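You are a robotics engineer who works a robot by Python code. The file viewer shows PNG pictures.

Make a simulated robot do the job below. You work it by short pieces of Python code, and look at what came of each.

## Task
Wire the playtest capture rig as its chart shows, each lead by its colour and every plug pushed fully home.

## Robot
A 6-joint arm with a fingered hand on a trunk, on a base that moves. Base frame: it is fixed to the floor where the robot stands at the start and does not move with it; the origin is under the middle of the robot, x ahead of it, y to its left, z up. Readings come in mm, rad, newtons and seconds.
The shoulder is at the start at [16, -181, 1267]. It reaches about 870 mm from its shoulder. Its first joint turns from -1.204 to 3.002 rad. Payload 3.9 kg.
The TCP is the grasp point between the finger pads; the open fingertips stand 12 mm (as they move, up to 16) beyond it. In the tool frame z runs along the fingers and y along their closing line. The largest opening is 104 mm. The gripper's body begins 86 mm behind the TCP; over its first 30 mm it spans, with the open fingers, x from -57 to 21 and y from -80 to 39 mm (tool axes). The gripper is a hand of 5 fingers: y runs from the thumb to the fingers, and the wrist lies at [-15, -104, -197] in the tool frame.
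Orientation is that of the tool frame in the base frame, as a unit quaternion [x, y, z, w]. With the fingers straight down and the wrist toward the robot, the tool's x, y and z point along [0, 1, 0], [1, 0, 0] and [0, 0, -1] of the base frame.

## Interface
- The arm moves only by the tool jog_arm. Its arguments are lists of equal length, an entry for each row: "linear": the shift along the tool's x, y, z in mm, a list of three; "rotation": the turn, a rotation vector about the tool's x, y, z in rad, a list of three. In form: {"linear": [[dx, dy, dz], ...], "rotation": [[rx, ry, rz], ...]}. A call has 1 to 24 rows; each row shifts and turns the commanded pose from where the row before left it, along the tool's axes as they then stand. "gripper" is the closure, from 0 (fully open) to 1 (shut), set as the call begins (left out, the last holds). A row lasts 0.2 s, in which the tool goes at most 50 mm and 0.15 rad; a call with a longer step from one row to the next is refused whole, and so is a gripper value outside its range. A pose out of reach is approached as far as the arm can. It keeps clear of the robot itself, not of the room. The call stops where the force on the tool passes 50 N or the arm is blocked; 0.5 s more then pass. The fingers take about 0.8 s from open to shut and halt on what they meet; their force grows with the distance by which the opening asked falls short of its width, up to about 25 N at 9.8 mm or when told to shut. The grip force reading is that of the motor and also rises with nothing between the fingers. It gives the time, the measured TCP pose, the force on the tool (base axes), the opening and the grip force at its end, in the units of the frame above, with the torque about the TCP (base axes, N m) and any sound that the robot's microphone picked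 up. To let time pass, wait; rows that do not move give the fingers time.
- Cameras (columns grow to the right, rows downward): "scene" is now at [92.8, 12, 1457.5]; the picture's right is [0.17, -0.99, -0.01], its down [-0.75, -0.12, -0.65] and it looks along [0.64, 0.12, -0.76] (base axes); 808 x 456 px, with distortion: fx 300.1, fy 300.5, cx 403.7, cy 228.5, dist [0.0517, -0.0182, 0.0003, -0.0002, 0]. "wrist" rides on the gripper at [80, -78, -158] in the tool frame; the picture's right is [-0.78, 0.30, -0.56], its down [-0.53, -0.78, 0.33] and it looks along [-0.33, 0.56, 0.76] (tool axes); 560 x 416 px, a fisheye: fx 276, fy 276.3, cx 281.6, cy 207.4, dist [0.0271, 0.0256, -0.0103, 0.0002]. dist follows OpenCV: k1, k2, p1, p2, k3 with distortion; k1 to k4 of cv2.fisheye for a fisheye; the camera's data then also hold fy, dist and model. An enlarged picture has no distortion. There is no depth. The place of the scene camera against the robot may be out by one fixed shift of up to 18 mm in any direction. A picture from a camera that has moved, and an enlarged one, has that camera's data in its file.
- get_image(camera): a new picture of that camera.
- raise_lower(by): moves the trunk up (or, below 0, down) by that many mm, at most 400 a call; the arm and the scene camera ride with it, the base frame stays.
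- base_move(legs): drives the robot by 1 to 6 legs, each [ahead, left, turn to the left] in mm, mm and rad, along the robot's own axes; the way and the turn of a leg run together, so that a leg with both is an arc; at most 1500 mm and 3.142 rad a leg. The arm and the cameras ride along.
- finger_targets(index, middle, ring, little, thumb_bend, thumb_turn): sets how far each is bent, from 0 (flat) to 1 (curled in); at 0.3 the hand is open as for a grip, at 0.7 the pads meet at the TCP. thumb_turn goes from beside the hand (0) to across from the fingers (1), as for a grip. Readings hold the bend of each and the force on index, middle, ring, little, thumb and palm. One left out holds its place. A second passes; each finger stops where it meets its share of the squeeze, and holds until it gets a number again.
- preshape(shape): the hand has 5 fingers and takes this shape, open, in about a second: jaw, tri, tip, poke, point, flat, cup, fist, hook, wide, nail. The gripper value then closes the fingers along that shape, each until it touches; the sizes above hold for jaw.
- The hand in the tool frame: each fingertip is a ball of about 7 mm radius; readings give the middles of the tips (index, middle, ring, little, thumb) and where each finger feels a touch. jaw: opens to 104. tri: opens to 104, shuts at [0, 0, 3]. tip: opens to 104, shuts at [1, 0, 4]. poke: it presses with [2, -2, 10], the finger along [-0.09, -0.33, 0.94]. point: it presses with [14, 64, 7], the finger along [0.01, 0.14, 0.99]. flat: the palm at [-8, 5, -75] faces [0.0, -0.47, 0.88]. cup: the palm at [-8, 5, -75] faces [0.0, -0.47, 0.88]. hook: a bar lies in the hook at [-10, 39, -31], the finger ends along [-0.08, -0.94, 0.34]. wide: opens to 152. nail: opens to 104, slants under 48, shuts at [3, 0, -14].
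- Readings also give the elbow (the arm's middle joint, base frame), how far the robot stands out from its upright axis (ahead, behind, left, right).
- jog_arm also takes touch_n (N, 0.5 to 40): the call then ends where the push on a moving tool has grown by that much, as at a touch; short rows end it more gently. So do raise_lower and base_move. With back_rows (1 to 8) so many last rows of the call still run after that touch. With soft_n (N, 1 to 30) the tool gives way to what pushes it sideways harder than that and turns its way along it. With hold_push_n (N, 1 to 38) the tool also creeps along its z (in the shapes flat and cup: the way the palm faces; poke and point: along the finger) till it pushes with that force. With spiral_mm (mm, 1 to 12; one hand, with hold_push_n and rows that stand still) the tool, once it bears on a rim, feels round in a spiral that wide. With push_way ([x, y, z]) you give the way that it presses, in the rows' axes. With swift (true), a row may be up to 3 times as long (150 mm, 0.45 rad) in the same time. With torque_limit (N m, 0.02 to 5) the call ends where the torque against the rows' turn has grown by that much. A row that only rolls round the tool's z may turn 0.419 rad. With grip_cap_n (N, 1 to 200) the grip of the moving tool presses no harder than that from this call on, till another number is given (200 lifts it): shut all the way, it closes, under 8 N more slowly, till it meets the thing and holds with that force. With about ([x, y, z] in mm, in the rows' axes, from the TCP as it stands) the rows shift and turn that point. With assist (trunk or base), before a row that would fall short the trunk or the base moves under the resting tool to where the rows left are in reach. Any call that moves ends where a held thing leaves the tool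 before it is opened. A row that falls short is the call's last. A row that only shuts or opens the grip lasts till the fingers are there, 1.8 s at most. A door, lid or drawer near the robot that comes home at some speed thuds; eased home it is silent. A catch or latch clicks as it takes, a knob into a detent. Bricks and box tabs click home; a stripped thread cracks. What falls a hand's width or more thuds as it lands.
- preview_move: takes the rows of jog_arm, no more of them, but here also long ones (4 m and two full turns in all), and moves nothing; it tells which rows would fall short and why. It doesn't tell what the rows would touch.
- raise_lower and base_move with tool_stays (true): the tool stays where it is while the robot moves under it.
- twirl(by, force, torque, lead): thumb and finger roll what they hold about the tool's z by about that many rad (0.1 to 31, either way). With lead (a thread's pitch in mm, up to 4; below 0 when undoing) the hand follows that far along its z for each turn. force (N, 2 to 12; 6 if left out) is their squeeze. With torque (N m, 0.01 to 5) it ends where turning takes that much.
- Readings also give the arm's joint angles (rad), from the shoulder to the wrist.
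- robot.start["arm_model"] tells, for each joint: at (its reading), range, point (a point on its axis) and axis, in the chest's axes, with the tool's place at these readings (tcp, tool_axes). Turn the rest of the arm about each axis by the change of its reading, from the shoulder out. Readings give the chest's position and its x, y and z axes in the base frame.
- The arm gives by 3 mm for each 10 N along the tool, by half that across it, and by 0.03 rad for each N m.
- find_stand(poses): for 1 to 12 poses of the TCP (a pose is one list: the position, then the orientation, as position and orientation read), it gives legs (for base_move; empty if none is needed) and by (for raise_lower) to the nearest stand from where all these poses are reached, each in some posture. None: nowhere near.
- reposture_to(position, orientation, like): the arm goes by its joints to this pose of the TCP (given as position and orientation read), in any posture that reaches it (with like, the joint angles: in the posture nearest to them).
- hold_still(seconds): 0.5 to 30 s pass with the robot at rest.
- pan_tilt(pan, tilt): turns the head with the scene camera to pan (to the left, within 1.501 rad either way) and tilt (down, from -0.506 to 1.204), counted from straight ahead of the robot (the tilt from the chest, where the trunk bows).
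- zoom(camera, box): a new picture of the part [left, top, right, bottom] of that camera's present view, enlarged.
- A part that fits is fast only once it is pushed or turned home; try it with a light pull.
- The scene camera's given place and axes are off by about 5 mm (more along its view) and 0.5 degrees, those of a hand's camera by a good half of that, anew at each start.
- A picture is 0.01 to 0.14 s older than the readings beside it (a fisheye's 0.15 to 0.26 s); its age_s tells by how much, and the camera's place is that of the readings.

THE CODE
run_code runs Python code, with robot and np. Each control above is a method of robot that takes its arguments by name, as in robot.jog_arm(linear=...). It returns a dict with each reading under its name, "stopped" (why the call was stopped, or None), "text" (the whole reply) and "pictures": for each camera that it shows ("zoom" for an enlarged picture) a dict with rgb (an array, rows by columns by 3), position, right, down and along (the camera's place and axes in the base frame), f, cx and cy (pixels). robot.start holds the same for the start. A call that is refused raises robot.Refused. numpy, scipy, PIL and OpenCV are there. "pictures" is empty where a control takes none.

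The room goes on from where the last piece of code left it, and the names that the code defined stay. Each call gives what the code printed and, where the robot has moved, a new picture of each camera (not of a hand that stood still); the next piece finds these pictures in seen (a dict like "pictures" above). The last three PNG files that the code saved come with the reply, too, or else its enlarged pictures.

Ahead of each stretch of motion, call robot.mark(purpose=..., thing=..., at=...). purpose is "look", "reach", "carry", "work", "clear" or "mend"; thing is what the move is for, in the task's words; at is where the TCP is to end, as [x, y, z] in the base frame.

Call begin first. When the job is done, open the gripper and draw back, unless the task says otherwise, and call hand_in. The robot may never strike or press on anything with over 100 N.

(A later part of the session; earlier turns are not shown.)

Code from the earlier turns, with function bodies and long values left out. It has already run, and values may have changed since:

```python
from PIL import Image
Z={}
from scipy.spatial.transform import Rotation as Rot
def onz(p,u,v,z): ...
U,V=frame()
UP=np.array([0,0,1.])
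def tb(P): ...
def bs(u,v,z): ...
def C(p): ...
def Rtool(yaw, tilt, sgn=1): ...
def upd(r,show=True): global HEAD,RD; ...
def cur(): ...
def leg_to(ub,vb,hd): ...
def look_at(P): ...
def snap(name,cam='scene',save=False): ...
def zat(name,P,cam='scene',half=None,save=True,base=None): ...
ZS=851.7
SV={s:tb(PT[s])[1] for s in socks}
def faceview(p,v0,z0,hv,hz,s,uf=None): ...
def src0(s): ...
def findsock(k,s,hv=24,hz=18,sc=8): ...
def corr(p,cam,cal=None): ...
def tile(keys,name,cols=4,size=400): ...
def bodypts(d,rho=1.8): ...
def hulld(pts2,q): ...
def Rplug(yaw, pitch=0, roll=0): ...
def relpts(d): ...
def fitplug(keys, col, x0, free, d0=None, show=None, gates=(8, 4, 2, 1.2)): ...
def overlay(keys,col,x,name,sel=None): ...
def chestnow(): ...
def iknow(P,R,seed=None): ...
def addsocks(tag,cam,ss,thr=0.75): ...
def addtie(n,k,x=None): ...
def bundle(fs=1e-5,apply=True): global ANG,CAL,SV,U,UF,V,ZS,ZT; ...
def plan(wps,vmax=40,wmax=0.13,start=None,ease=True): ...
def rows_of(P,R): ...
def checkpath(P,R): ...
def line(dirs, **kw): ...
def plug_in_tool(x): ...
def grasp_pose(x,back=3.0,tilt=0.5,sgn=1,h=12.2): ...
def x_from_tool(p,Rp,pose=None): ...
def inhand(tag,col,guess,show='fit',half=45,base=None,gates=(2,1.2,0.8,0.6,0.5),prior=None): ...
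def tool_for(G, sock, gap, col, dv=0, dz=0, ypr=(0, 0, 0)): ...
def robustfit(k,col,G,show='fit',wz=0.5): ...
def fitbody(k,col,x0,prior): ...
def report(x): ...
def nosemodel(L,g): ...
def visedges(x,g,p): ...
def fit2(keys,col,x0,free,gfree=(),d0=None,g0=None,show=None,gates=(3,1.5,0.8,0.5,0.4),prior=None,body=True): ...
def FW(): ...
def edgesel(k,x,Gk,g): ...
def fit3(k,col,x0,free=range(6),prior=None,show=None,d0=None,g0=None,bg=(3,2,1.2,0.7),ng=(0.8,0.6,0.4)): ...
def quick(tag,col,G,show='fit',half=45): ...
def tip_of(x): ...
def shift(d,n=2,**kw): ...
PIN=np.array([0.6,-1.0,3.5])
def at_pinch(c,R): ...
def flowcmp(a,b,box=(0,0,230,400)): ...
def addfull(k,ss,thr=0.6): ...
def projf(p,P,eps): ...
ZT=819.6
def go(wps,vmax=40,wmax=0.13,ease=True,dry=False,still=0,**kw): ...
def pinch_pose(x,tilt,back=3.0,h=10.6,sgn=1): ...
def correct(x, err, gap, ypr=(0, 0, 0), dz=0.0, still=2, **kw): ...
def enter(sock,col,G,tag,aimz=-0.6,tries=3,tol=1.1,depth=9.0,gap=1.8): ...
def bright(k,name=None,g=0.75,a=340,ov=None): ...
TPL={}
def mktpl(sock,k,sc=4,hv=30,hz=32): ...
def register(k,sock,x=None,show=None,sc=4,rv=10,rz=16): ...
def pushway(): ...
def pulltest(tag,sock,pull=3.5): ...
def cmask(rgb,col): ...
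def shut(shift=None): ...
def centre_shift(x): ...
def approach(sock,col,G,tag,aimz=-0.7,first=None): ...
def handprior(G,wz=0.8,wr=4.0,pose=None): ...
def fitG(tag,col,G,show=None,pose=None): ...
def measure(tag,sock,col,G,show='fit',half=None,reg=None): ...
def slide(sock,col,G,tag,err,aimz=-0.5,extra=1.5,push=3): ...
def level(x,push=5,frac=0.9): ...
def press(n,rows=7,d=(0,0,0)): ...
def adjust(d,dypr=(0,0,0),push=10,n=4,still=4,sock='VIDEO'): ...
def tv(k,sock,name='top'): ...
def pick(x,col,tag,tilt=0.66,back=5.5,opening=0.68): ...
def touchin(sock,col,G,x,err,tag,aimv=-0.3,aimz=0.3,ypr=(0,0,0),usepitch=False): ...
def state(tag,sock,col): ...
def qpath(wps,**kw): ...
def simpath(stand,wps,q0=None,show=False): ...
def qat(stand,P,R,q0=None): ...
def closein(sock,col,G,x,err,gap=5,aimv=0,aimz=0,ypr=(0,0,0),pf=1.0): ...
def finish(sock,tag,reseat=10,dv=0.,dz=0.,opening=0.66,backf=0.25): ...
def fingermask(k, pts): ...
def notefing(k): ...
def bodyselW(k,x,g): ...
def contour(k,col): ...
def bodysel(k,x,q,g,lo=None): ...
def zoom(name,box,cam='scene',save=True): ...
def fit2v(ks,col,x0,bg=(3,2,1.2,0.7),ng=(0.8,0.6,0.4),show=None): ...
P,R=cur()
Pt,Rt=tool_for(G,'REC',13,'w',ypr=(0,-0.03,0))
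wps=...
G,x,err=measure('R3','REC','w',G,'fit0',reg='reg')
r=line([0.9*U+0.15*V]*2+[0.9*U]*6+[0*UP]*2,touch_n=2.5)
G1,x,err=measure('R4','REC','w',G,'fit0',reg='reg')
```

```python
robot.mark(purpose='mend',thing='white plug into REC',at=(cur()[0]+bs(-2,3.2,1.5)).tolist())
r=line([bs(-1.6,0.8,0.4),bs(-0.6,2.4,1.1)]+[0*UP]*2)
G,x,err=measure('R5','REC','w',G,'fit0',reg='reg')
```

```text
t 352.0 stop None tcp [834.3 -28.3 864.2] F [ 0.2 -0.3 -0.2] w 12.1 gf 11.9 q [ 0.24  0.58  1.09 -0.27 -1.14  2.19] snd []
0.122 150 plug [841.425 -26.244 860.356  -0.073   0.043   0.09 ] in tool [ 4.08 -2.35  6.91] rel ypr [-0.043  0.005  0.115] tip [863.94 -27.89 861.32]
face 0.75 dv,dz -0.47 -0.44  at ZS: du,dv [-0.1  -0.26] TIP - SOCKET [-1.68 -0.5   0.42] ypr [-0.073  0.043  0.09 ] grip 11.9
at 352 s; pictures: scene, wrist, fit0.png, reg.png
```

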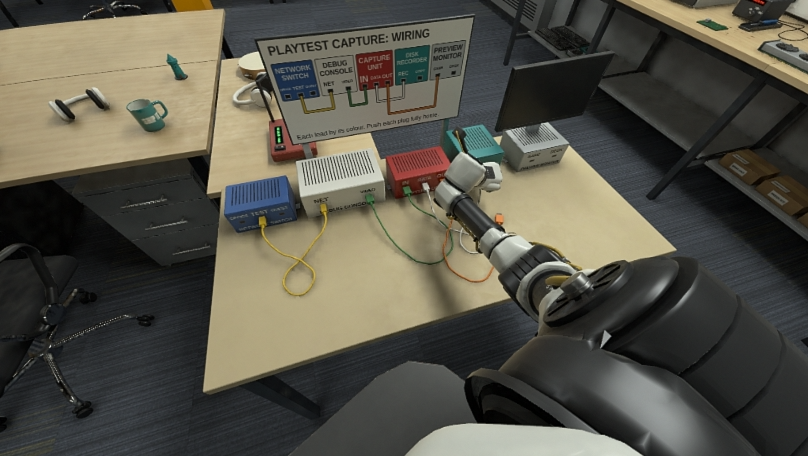

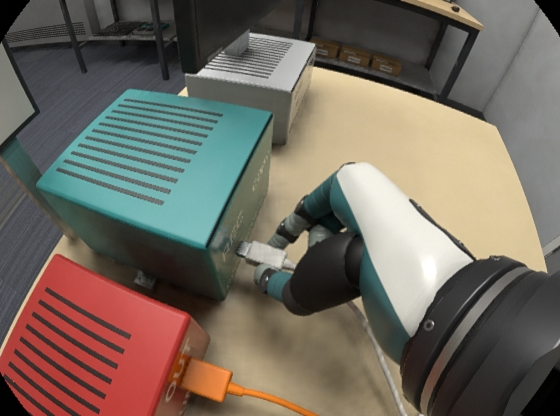

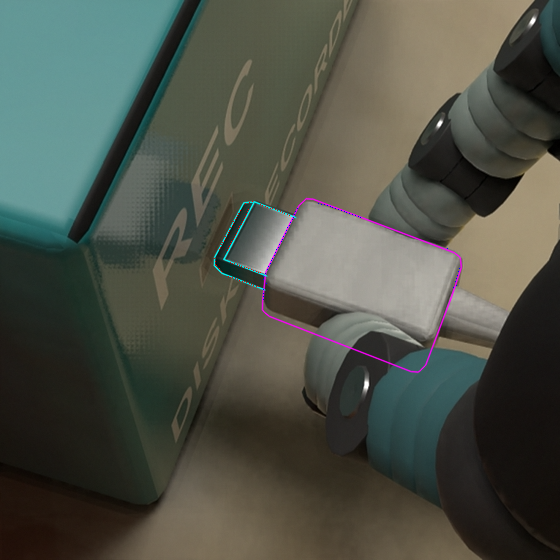

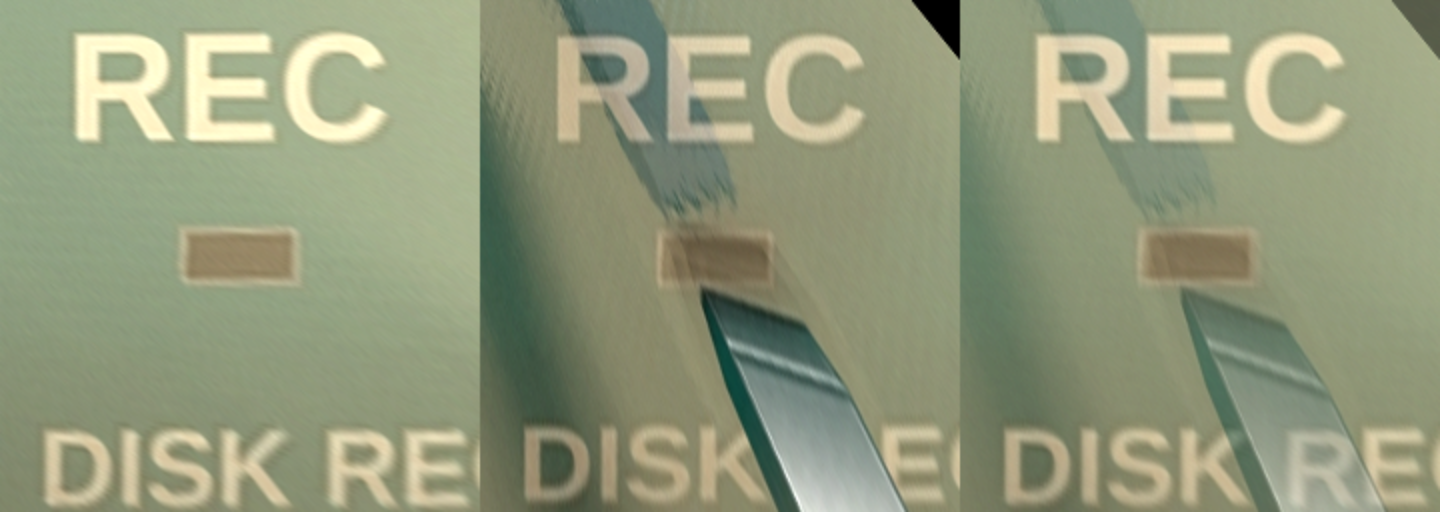

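```python
P,R=cur();tip=bs(*tip_of(x));dRv=Rot.from_matrix(Rplug(0.05,-0.01,-0.05)@Rplug(0).T).as_rotvec()
robot.mark(purpose='work',thing='white plug into REC',at=(P+11*U).tolist())
Ps,Rs=[P],[R]
for i in (1,2):
    Q=Rot.from_rotvec(dRv*i/2).as_matrix();Ps.append(tip+Q@(P-tip)+bs(0.2,1.9,0.7)*i/2);Rs.append(Q@R)
for i in range(7): Ps.append(Ps[-1]+0.8*U);Rs.append(Rs[-1])
L,W=rows_of(np.array(Ps),np.array(Rs))
r=upd(robot.jog_arm(linear=L+[[0,0,0]]*2,rotation=W+[[0,0,0]]*2,touch_n=2.4))
G1,x,err=measure('R6','REC','w',G,'fit0',reg='reg')
```

```text
t 354.3 stop stopped in row 9: the force on the tool changed by as much as was asked; the commanded pose now lies on the row's line, as far along as the tool got tcp [837.2 -24.7 867.2] F [-1.2 -0.4 -0.6] w 10.8 gf 15.0 q [ 0.24  0.57  1.08 -0.32 -1.12  2.15] snd []
0.107 146 plug [843.59  -22.024 863.      0.066   0.047  -0.005] in tool [ 3.49 -2.9   6.69] rel ypr [ 0.043 -0.017  0.076] tip [866.11 -20.53 864.06]
face 0.68 dv,dz 1.37 1.49  at ZS: du,dv [0.35 0.58] TIP - SOCKET [0.04 6.02 3.16] ypr [ 0.066  0.047 -0.005] grip 15.0
at 354 s; pictures: scene, wrist, fit0.png, reg.png
```

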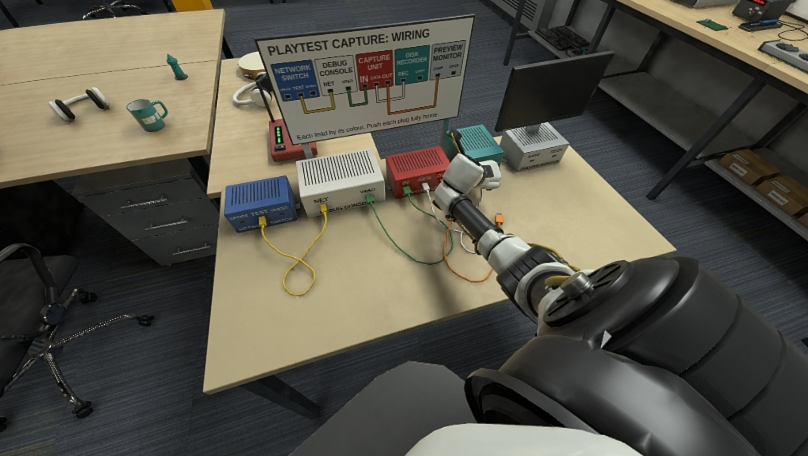

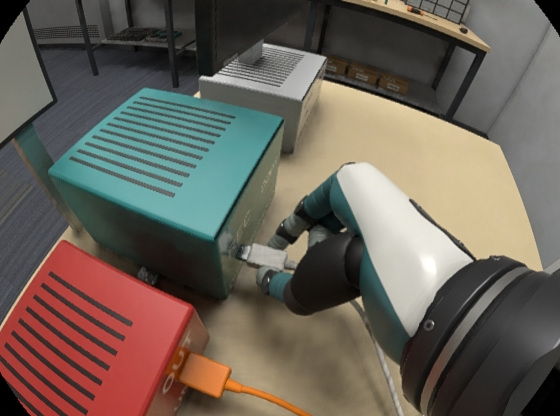

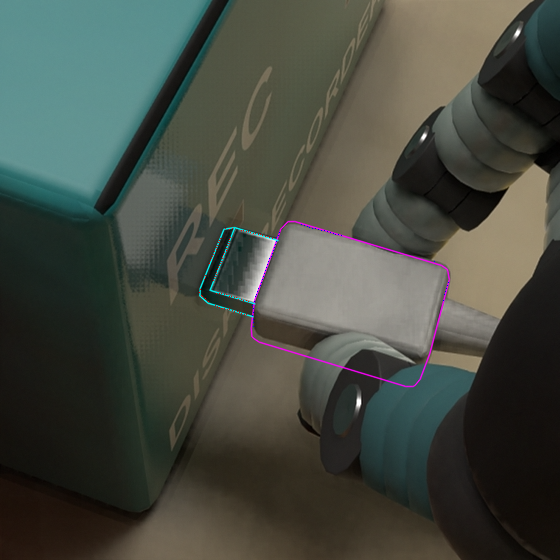

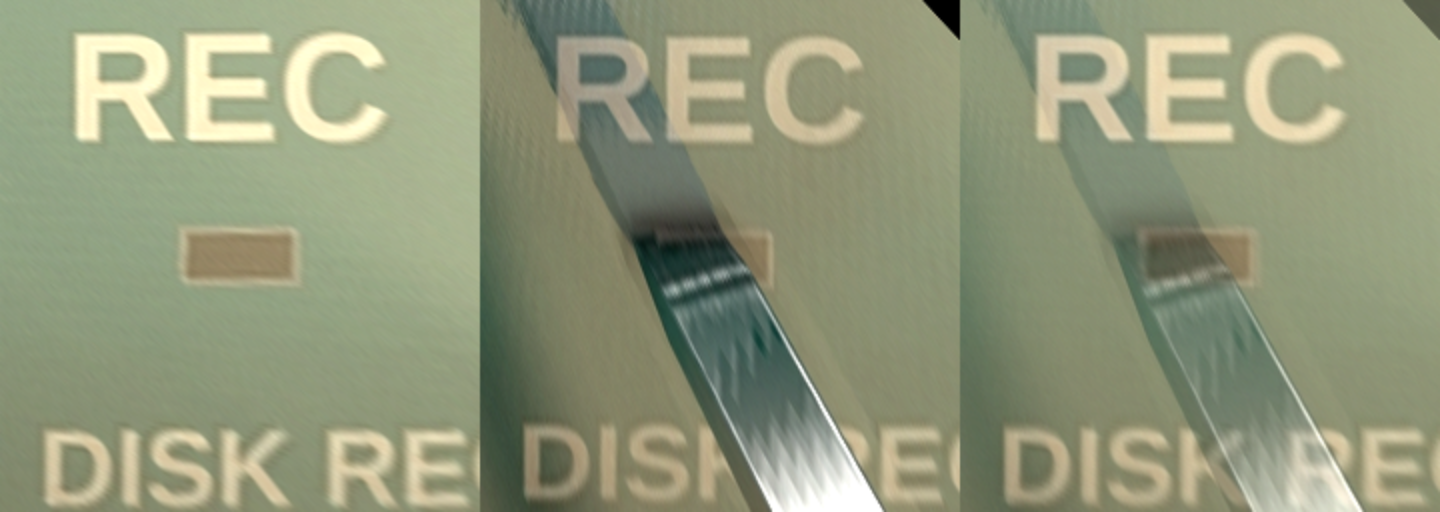

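```python
u0=tb(cur()[0])
r=line([bs(0,-0.62,-0.1)]*8+[0*UP]*3,hold_push_n=2,push_way=pushway());print((tb(cur()[0])-u0).round(1),tb(r['mean force']).round(1))
G1,x,err=measure('R7','REC','w',G,'fit0',reg='reg')
```

```text
t 356.8 stop None tcp [839.5 -30.3 866.5] F [-1.3  0.1  0.3] w 12.1 gf 11.6 q [ 0.24  0.58  1.06 -0.32 -1.11  2.15] snd []
[ 2.3 -5.6 -0.7] [-1.5  1.2 -0.2]
0.162 143 plug [845.358 -29.645 861.978   0.051  -0.046  -0.013] in tool [ 2.77 -0.87  6.83] rel ypr [0.033 0.078 0.066] tip [867.9  -28.48 860.94]
face 0.49 dv,dz 0.21 5.26  at ZS: du,dv [ 1.2  -2.46] TIP - SOCKET [0.97 1.11 0.03] ypr [ 0.051 -0.046 -0.013] grip 11.6
at 357 s; pictures: scene, wrist, fit0.png, reg.png
```

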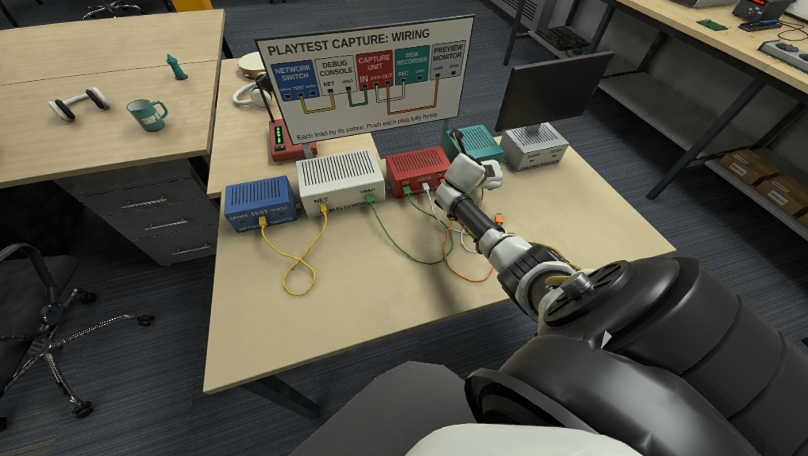

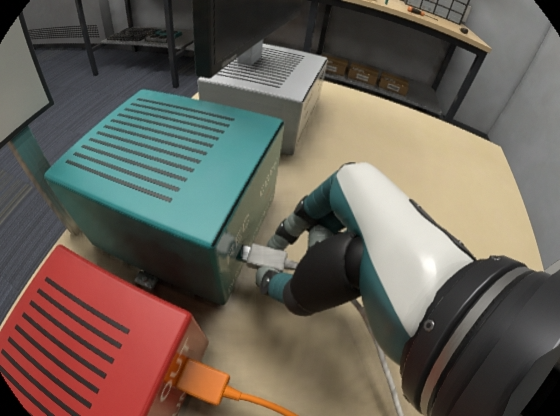

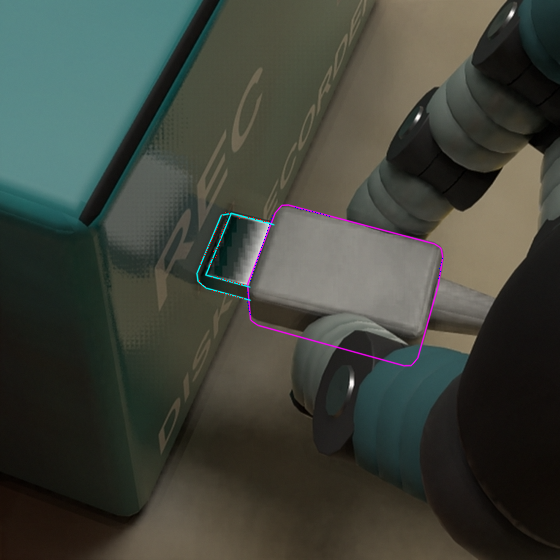

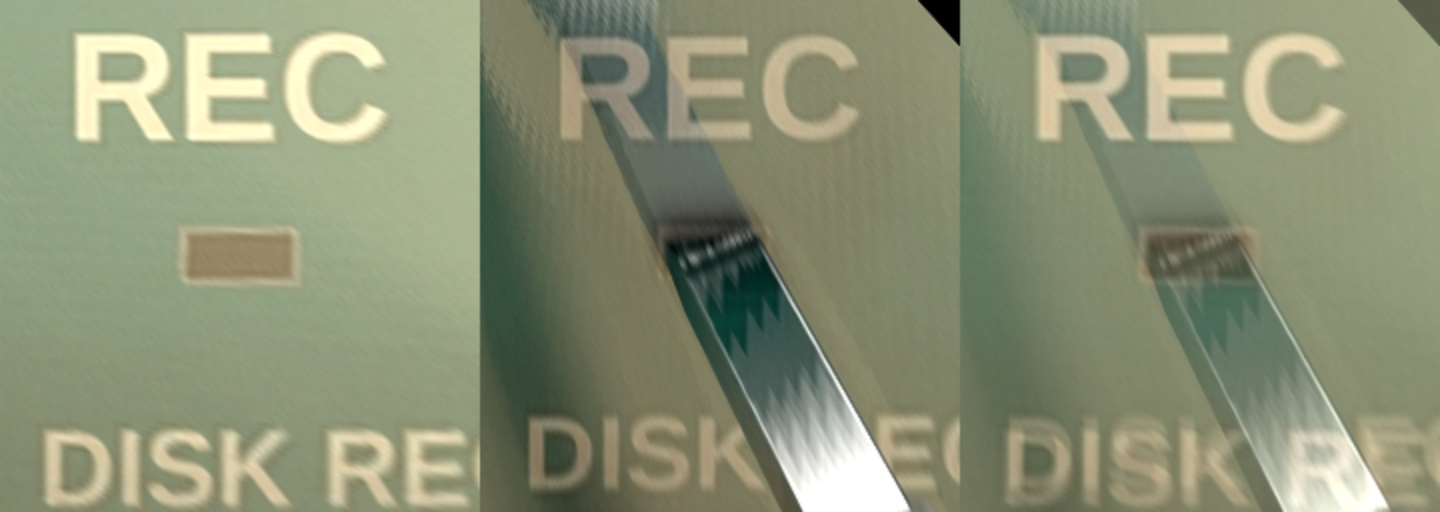

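```python
r=adjust((0,1.6,-0.8),push=7,n=3,still=3,sock='REC')
state('R8','REC','w')
```

```text
t 358.4 stop None tcp [840.6 -29.8 865.4] F [-4.  -0.1  0.1] w 10.5 gf 24.7 q [ 0.26  0.57  1.04 -0.33 -1.1   2.14] snd []
moved [ 1.1  0.5 -1.1] meanF [-4.7  0.1 -0.4] torque [-0.01  0.    0.06]
[1.6, 11.5, 4.7] [0.2, -14.3, 1.8] [22.4, 0.1, 0.0, 0.0, 23.2, 0.0]
at 358 s; pictures: scene, wrist, top.png
```

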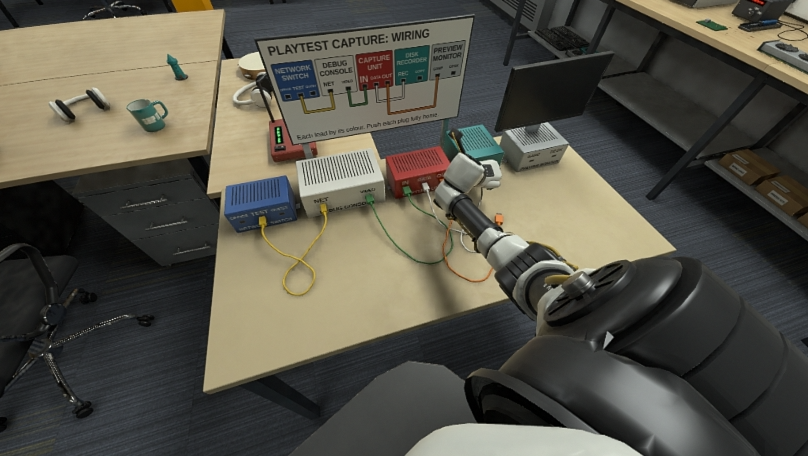

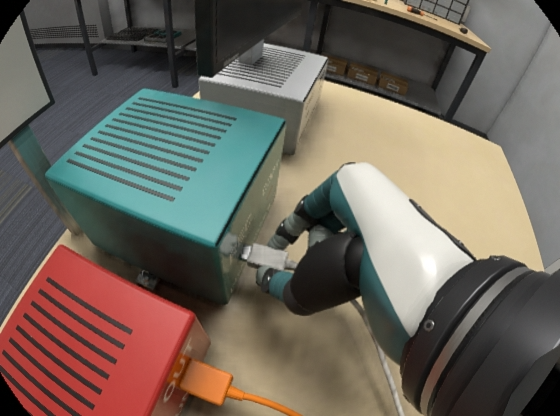

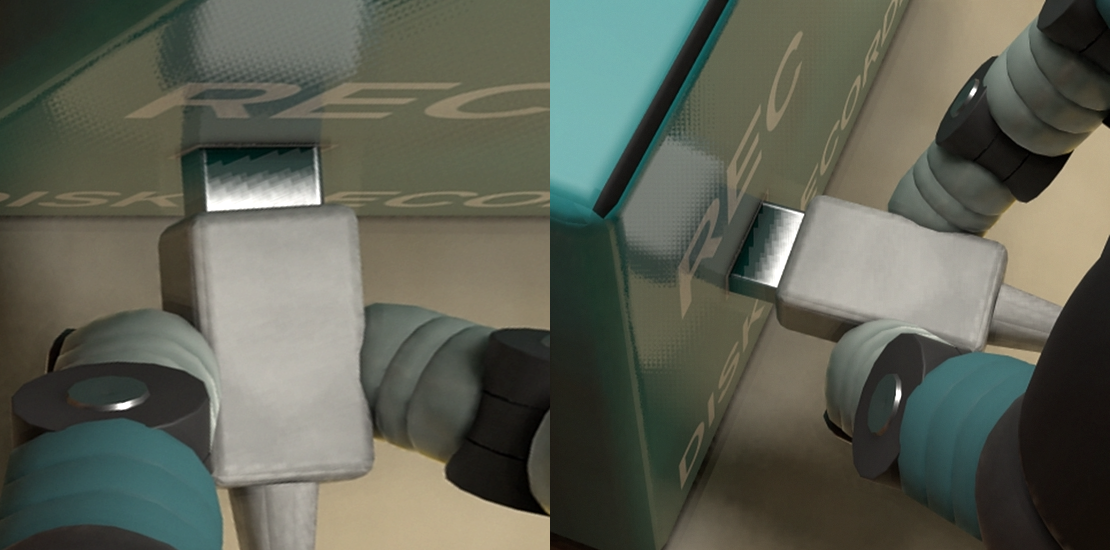

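```python
r=press(19,rows=8,d=(0,2.8,-0.5))
state('R9','REC','w')
```

```text
t 360.3 stop None tcp [848.6 -27.7 863.5] F [-13.7  -2.    0.7] w 10.5 gf 24.8 q [ 0.31  0.56  0.97 -0.35 -1.08  2.13] snd ['heard: snap']
moved [ 8.   2.1 -1.9] meanF [-13.3  -2.1   0.4] torque [-0.01  0.02 -0.03]
[1.5, 12.0, 4.2] [-0.7, -13.8, 1.8] [25.3, 0.0, 0.0, 0.0, 24.5, 0.1]
at 360 s; pictures: scene, wrist, top.png
```

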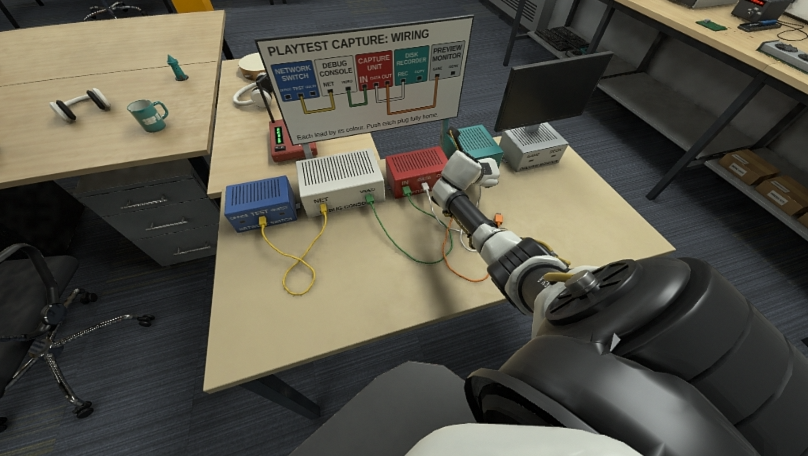

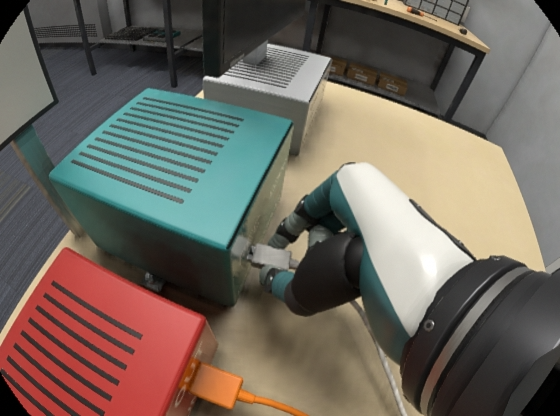

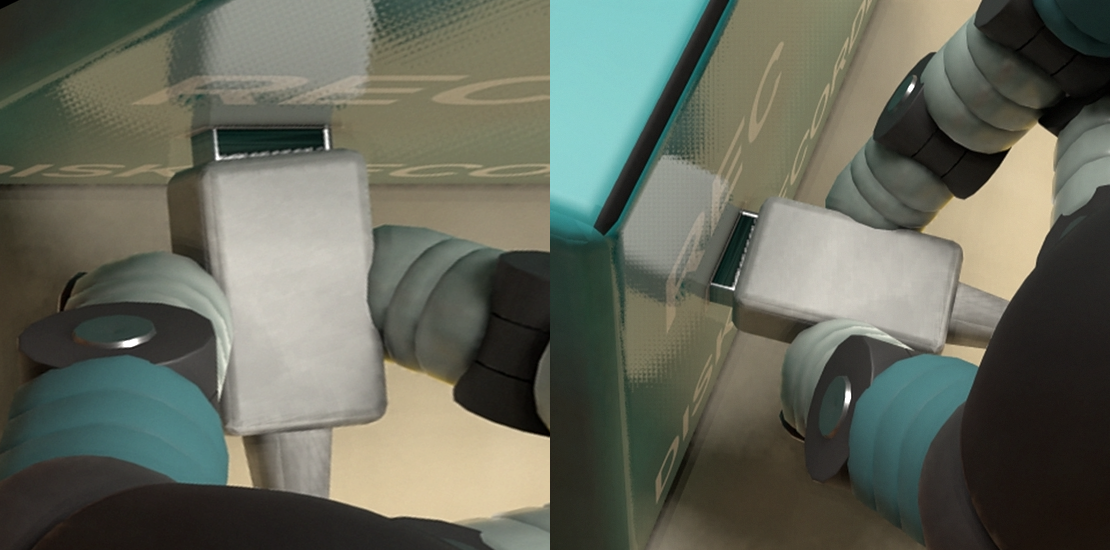

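```python
r=press(19,rows=6,d=(0,1.5,0.8))
state('R10','REC','w')
```

```text
t 362.1 stop None tcp [850.9 -28.5 865.3] F [-15.1  -1.7   0.2] w 10.6 gf 24.7 q [ 0.34  0.55  0.95 -0.36 -1.08  2.13] snd []
moved [ 2.3 -0.8  1.8] meanF [-16.7  -1.6   0.4] torque [ 0.07  0.05 -0.14]
[1.5, 12.0, 4.2] [-1.8, -12.6, 2.1] [25.7, 0.1, 0.1, 0.0, 24.3, 0.0]
at 362 s; pictures: scene, wrist, top.png
```

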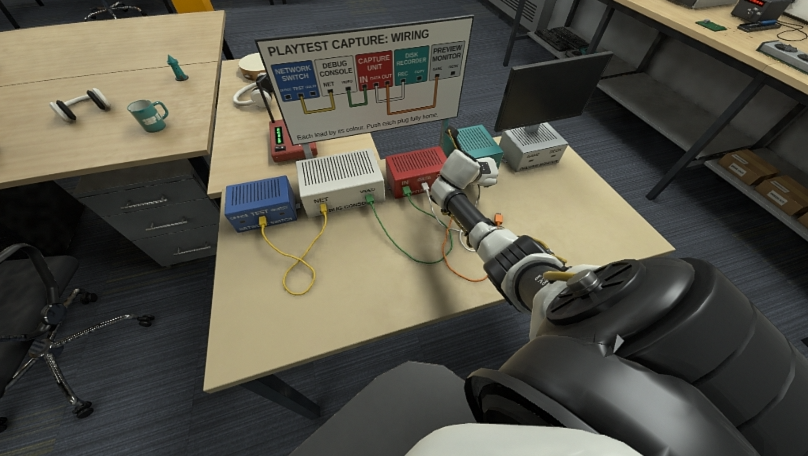

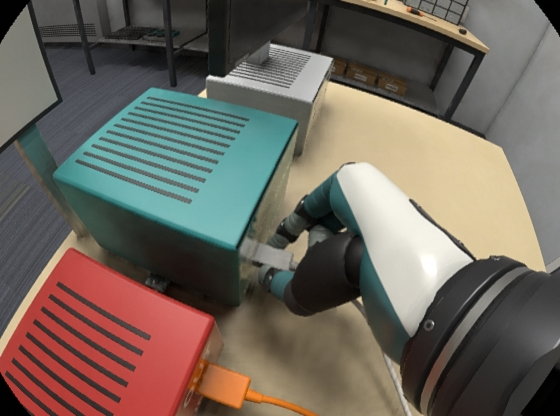

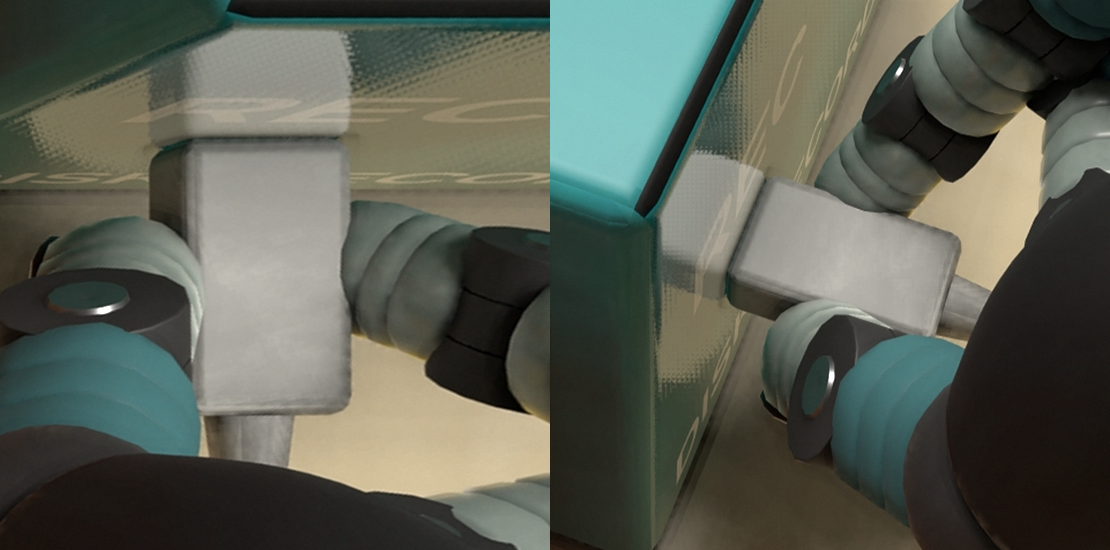

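```python
finish('REC','R11',reseat=11,backf=0.55,opening=0.68)
b=snap('S70');zat('S70a',bs(690,0,ZT),'scene',half=70,base=b)
```

```text
t 363.6 stop None tcp [848.6 -26.2 866.1] F [ 3.1 -2.8 -2.4] w 10.6 gf 24.3 q [ 0.28  0.56  1.02 -0.35 -1.09  2.14] snd []
moved [-2.2  2.3  0.8] mean F [ 0.7 -3.6 -1.6]
t 364.8 stop None tcp [852.3 -28.  865.3] F [-8.9 -3.1 -0.7] w 10.4 gf 25.0 q [ 0.32  0.56  0.96 -0.36 -1.08  2.13] snd []
moved [ 3.6 -1.8 -0.8] meanF [-5.6 -3.1 -0.2] torque [ 0.01  0.03 -0.1 ]
t 366.1 stop None tcp [853.1 -26.  864.8] F [ 0.   0.6 -0.4] w 35.4 gf 0.0 q [ 0.31  0.56  0.98 -0.35 -1.07  2.14] snd []
at 366 s; pictures: scene, wrist, top.png, S70a.png
```

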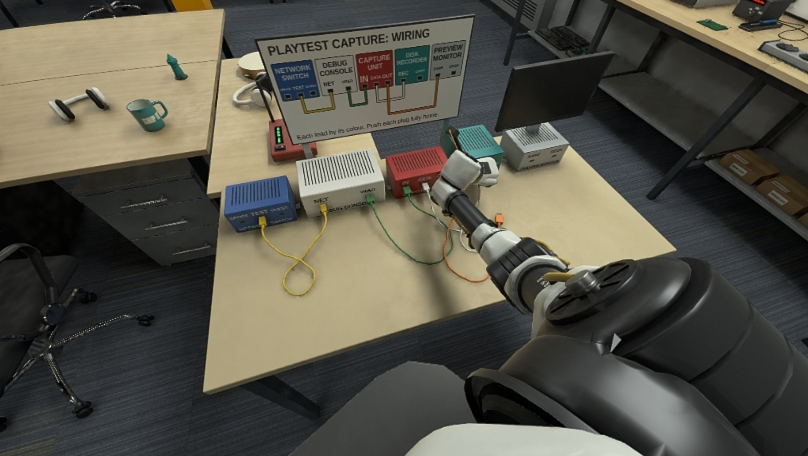

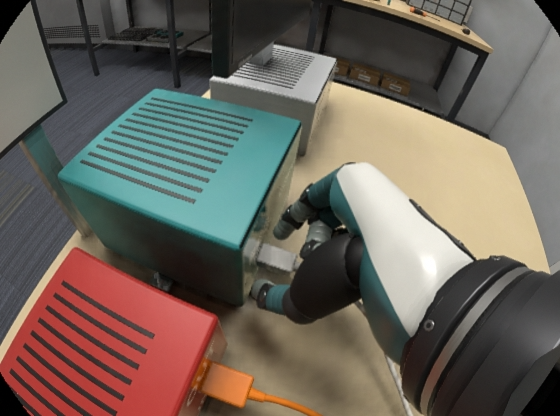

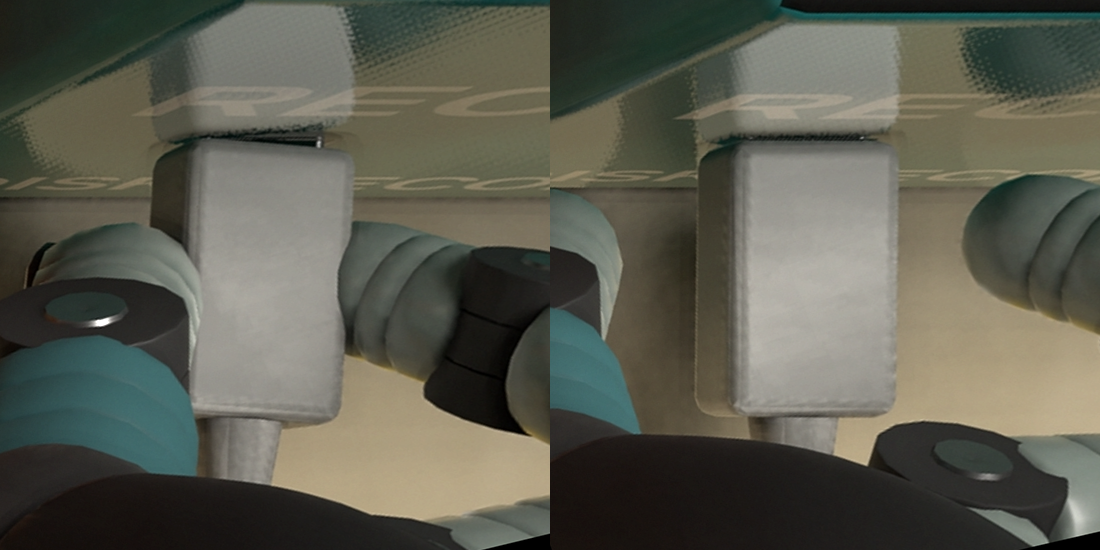

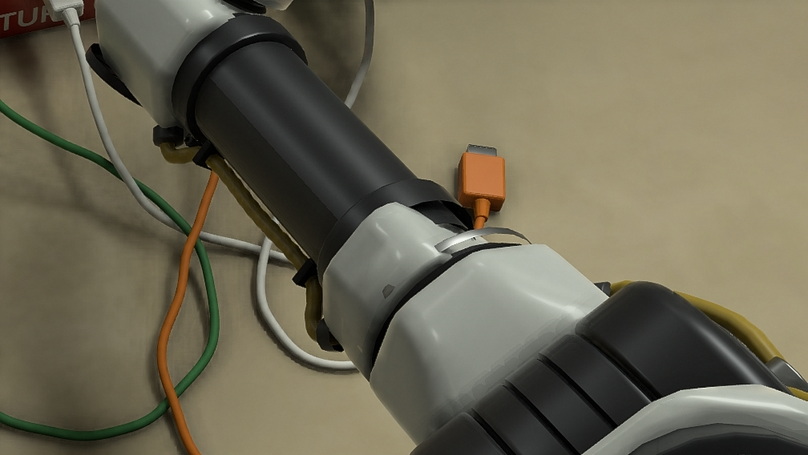

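```python
c=tb(onz(C('S70a'),482,182,ZT+8))
zat('S70o',bs(*c),'scene',half=36,base=b,save=False)
xo2,e,m=fit3('S70o','o',[c[0],c[1],ZT+6.5,-0.5,0,0],free=[0,1,3],bg=(6,3,2,1.2),ng=(0.8,0.6),show='fit1');xo2=xo2[:6];print(xo2,e,m)
Pg,Rg=pinch_pose(xo2,0.66,back=5,h=11.6)
P0,R0=cur()
for ub in (150,175):
 for vb in (130,170,200,230,260):
    sh=bs(ub-176,vb-393,0)
    Pq,Rq=at_pinch(bs(850,SV['GAME'],ZS+4),Rtool(0,0.6,1))
    wps=[(bs(780,-27,ZS+85)+sh,R0),(Pg+60*UP,Rg),(Pg,Rg),(Pg+30*UP,Rg),(bs(770,-170,ZT+70),Rtool(-0.3,0.66,1)),(Pq-30*U,Rq),(Pq,Rq)]
    print(ub,vb,simpath((ub,vb,0.4,50),wps),qat((ub,vb,0.4,50),Pg,Rg),qat((ub,vb,0.4,50),Pq,Rq))
```

```text
[700.997 -43.755 826.1    -0.487   0.      0.   ] 0.231 111
150 130 (np.float64(0.25), np.float64(0.17), np.float64(0.81), np.float64(1.08)) (array([ 0.28, -0.05,  1.17, -0.91, -1.65,  2.73]), np.float64(0.27)) (array([ 0.39,  0.47,  0.97, -0.4 , -1.08,  2.2 ]), np.float64(0.8))
150 170 (np.float64(0.25), np.float64(0.17), np.float64(0.81), np.float64(1.02)) (array([ 0.23,  0.03,  1.23, -0.84, -1.64,  2.7 ]), np.float64(0.3)) (array([ 0.39,  0.54,  0.92, -0.33, -1.02,  2.19]), np.float64(0.81))
150 200 (np.float64(0.24), np.float64(0.19), np.float64(0.81), np.float64(0.96)) (array([ 0.2 ,  0.09,  1.27, -0.78, -1.63,  2.69]), np.float64(0.32)) (array([ 0.39,  0.58,  0.87, -0.29, -0.96,  2.17]), np.float64(0.83))
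150 230 (np.float64(0.25), np.float64(0.19), np.float64(0.81), np.float64(0.89)) (array([ 0.17,  0.16,  1.3 , -0.71, -1.62,  2.68]), np.float64(0.32)) (array([ 0.41,  0.63,  0.79, -0.25, -0.89,  2.15]), np.float64(0.76))
150 260 (np.float64(0.25), np.float64(0.21), np.float64(0.81), np.float64(0.8)) (array([ 0.14,  0.23,  1.32, -0.65, -1.6 ,  2.67]), np.float64(0.33)) (array([ 0.44,  0.66,  0.68, -0.23, -0.8 ,  2.12]), np.float64(0.65))
175 130 (np.float64(0.23), np.float64(0.18), np.float64(0.81), np.float64(1.15)) (array([ 0.21, -0.07,  1.27, -0.93, -1.67,  2.72]), np.float64(0.29)) (array([ 0.28,  0.49,  1.13, -0.36, -1.15,  2.22]), np.float64(0.78))
175 170 (np.float64(0.22), np.float64(0.17), np.float64(0.81), np.float64(1.09)) (array([ 0.16,  0.01,  1.33, -0.86, -1.66,  2.69]), np.float64(0.31)) (array([ 0.26,  0.56,  1.09, -0.29, -1.09,  2.21]), np.float64(0.79))
175 200 (np.float64(0.22), np.float64(0.19), np.float64(0.81), np.float64(1.03)) (array([ 0.13,  0.08,  1.37, -0.79, -1.65,  2.68]), np.float64(0.32)) (array([ 0.26,  0.61,  1.04, -0.24, -1.03,  2.21]), np.float64(0.8))
175 230 (np.float64(0.23), np.float64(0.19), np.float64(0.81), np.float64(0.97)) (array([ 0.09,  0.15,  1.4 , -0.72, -1.64,  2.67]), np.float64(0.33)) (array([ 0.26,  0.66,  0.98, -0.19, -0.97,  2.19]), np.float64(0.81))
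175 260 (np.float64(0.23), np.float64(0.21), np.float64(0.81), np.float64(0.89)) (array([ 0.06,  0.22,  1.42, -0.65, -1.63,  2.68]), np.float64(0.33)) (array([ 0.27,  0.7 ,  0.9 , -0.15, -0.89,  2.17]), np.float64(0.83))
at 366 s; pictures: fit1.png
```

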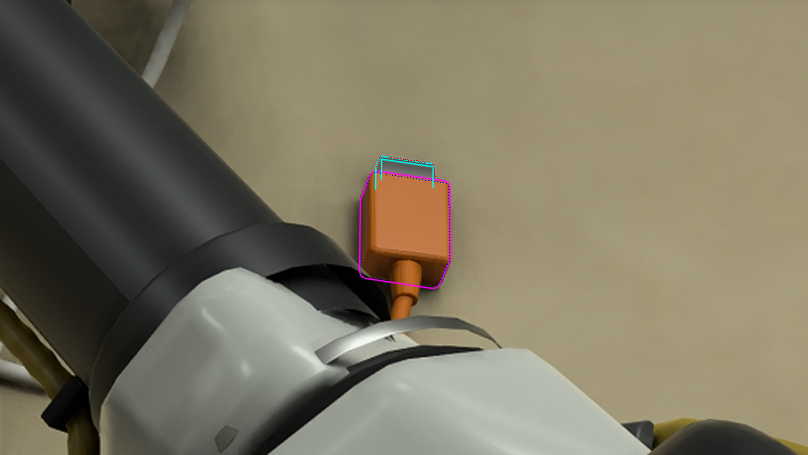

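```python
wps=[(P0+24*UP-14*U,R0),(bs(790,-32,ZS+62),Rtool(-0.1,0.6,1)),(Pg+62*UP+12*U,Rtool(-0.42,0.66,1)),(Pg+32*UP,Rg)]
print(simpath((176,393,0.405,50),[(P0,R0)]+wps+[(Pg,Rg),(Pg+30*UP,Rg),(bs(735,-45,ZT+95),Rtool(-0.3,0.66,1))],show=True))
```

```text
[853. -26. 865.] [ 0.32  0.56  0.98 -0.35 -1.07  2.14] 0.86
[844. -26. 882.] [ 0.26  0.59  1.11 -0.3  -1.15  2.13] 0.86
[817. -28. 910.] [ 0.12  0.67  1.35 -0.19 -1.3   2.22] 0.71
[783. -33. 923.] [-0.02  0.75  1.53 -0.11 -1.42  2.39] 0.59
[746. -37. 916.] [-0.12  0.75  1.61 -0.13 -1.52  2.55] 0.46
[713. -41. 901.] [-0.16  0.71  1.64 -0.17 -1.6   2.67] 0.33
[695. -41. 872.] [-0.15  0.63  1.57 -0.24 -1.61  2.74] 0.26
[694. -41. 834.] [-0.1   0.55  1.42 -0.32 -1.51  2.76] 0.24
[695. -41. 873.] [-0.16  0.63  1.58 -0.24 -1.6   2.73] 0.27
[719. -43. 904.] [-0.18  0.73  1.64 -0.16 -1.57  2.67] 0.33
[735. -45. 915.] [-0.16  0.76  1.63 -0.13 -1.53  2.63] 0.38
(np.float64(0.24), np.float64(0.24), np.float64(0.76), np.float64(1.07))
at 366 s; pictures: none, as the robot has not moved
```

```python
r=go(wps[:1],vmax=24,gripper=0.68,ease=False)
robot.mark(purpose='reach',thing='orange plug o2',at=Pg.tolist())
r=go(wps[1:],vmax=36,still=2)
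zat('W71',bs(*xo2[:3]),'wrist',half=60,base=FW(),save=False)
x,e,m=fit3('W71','o',xo2,free=[0,1,3],bg=(5,3,2,1.2,0.7),ng=(0.8,0.6,0.4),show='fit1');print(x[:6],e,m)
b=addsocks('S71','scene',['GAME'],thr=2);addsocks('W71f','wrist',['GAME'],thr=2)
row=[]
for k in ['S2_GAME','S71_GAME','W71f_GAME']:
    if k in Z: mktpl('GAME',k);row.append(TPL['GAME'].copy())
Image.fromarray(np.clip(np.hstack(row)*1.5,0,255).astype(np.uint8)).save('tpl.png')
```

```text
t 367.0 stop None tcp [835.8 -25.7 889.9] F [ 0.7 -0.   0.3] w 35.4 gf 0.1 q [ 0.22  0.61  1.17 -0.28 -1.19  2.12] snd []
t 369.0 stop None tcp [696.5 -41.9 864.9] F [-0.8 -0.2  0. ] w 35.4 gf 0.1 q [-0.13  0.61  1.52 -0.26 -1.59  2.73] snd []
[702.613 -43.638 826.1    -0.482   0.      0.   ] 0.197 180
GAME 0.99 -0.1 -0.1 | 
GAME 0.99 0.8 -0.8 |
at 369 s; pictures: scene, wrist, fit1.png, tpl.png
```

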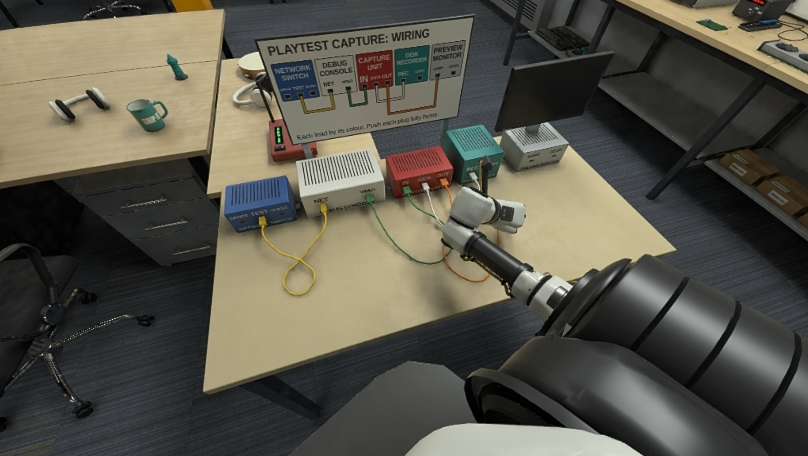

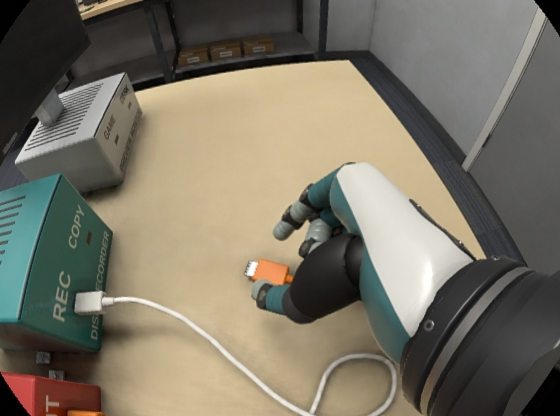

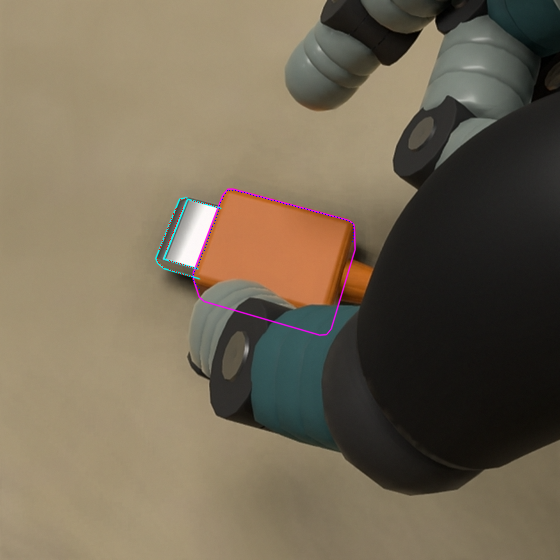

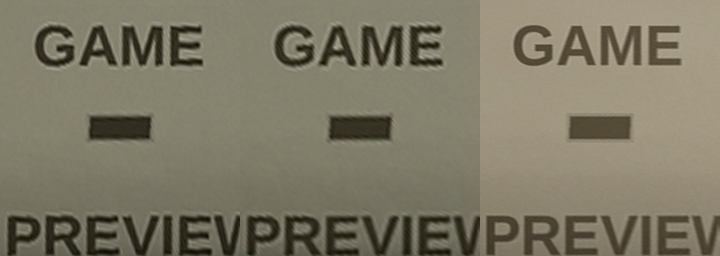

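```python
xo2=x[:6].copy()
Pg,Rg=pinch_pose(xo2,0.66,back=4.5,h=11.4)
r=go([(Pg+14*UP-1*U,Rg),(Pg,Rg)],vmax=12,gripper=0.68)
r=line([-0.7*UP]*5,touch_n=1.8);P,R=cur();print('pinch height',(P+R@PIN)[2]-ZT,r['finger forces'],r.get('touch'))
if not r['stopped']: line([0*UP]*2)
zat('W72',bs(*xo2[:3]),'wrist',half=45,base=FW(),save=False)
x,e,m=fit3('W72','o',xo2,free=[0,1,3],bg=(3,2,1.2,0.7),ng=(0.6,0.4),show='fit1');print(x[:6],e,m)
p,Rp=plug_in_tool(x);print(p)
shut(centre_shift(x)-0.6*UP)
G=(np.array([p[0],-1.5,p[2]-0.5]),Rp)
zat('W73',bs(*xo2[:3]),'wrist',half=45,base=FW(),save=False)
x,e,m=fitG('W73','o',G,'fit0');print(e,m);G=report(x)
```

```text
t 370.1 stop None tcp [695.  -41.3 834. ] F [-0.3  0.2 -0.6] w 35.4 gf 0.2 q [-0.1   0.55  1.41 -0.32 -1.51  2.74] snd []
t 371.8 stop stopped in row 5: the force on the tool changed by as much as was asked; the commanded pose now lies on the row's line, as far along as the tool got tcp [694.8 -41.9 833.4] F [ 0.7 -0.3  0.5] w 34.6 gf 0.1 q [-0.1   0.54  1.4  -0.33 -1.51  2.74] snd []
pinch height 11.39494180456802 [0.0, 0.0, 0.0, 0.0, 0.2, 0.1] None
[701.983 -43.732 826.1    -0.483   0.      0.   ] 0.115 299
[ 1.225 -1.752 10.167]
t 374.0 stop None tcp [694.9 -39.9 832. ] F [-0.1 -0.3  1.6] w 18.4 gf 10.7 q [-0.1   0.54  1.4  -0.33 -1.5   2.74] snd []
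[2.1, 15.8, 4.3] [1.2, -13.6, 3.1] [[0.5, 11.7, 4.2], None, None, None, [0.5, -10.0, 4.2]] [9.9, 0.0, 0.0, 0.1, 11.5, 0.0]
0.13 236
plug [702.671 -43.257 825.257  -0.476   0.001  -0.006] in tool [ 2.59 -0.68 10.52] rel ypr [ 0.01   0.157 -0.001] tip [722.86 -53.68 825.28]
at 374 s; pictures: scene, wrist, fit1.png, fit0.png
```

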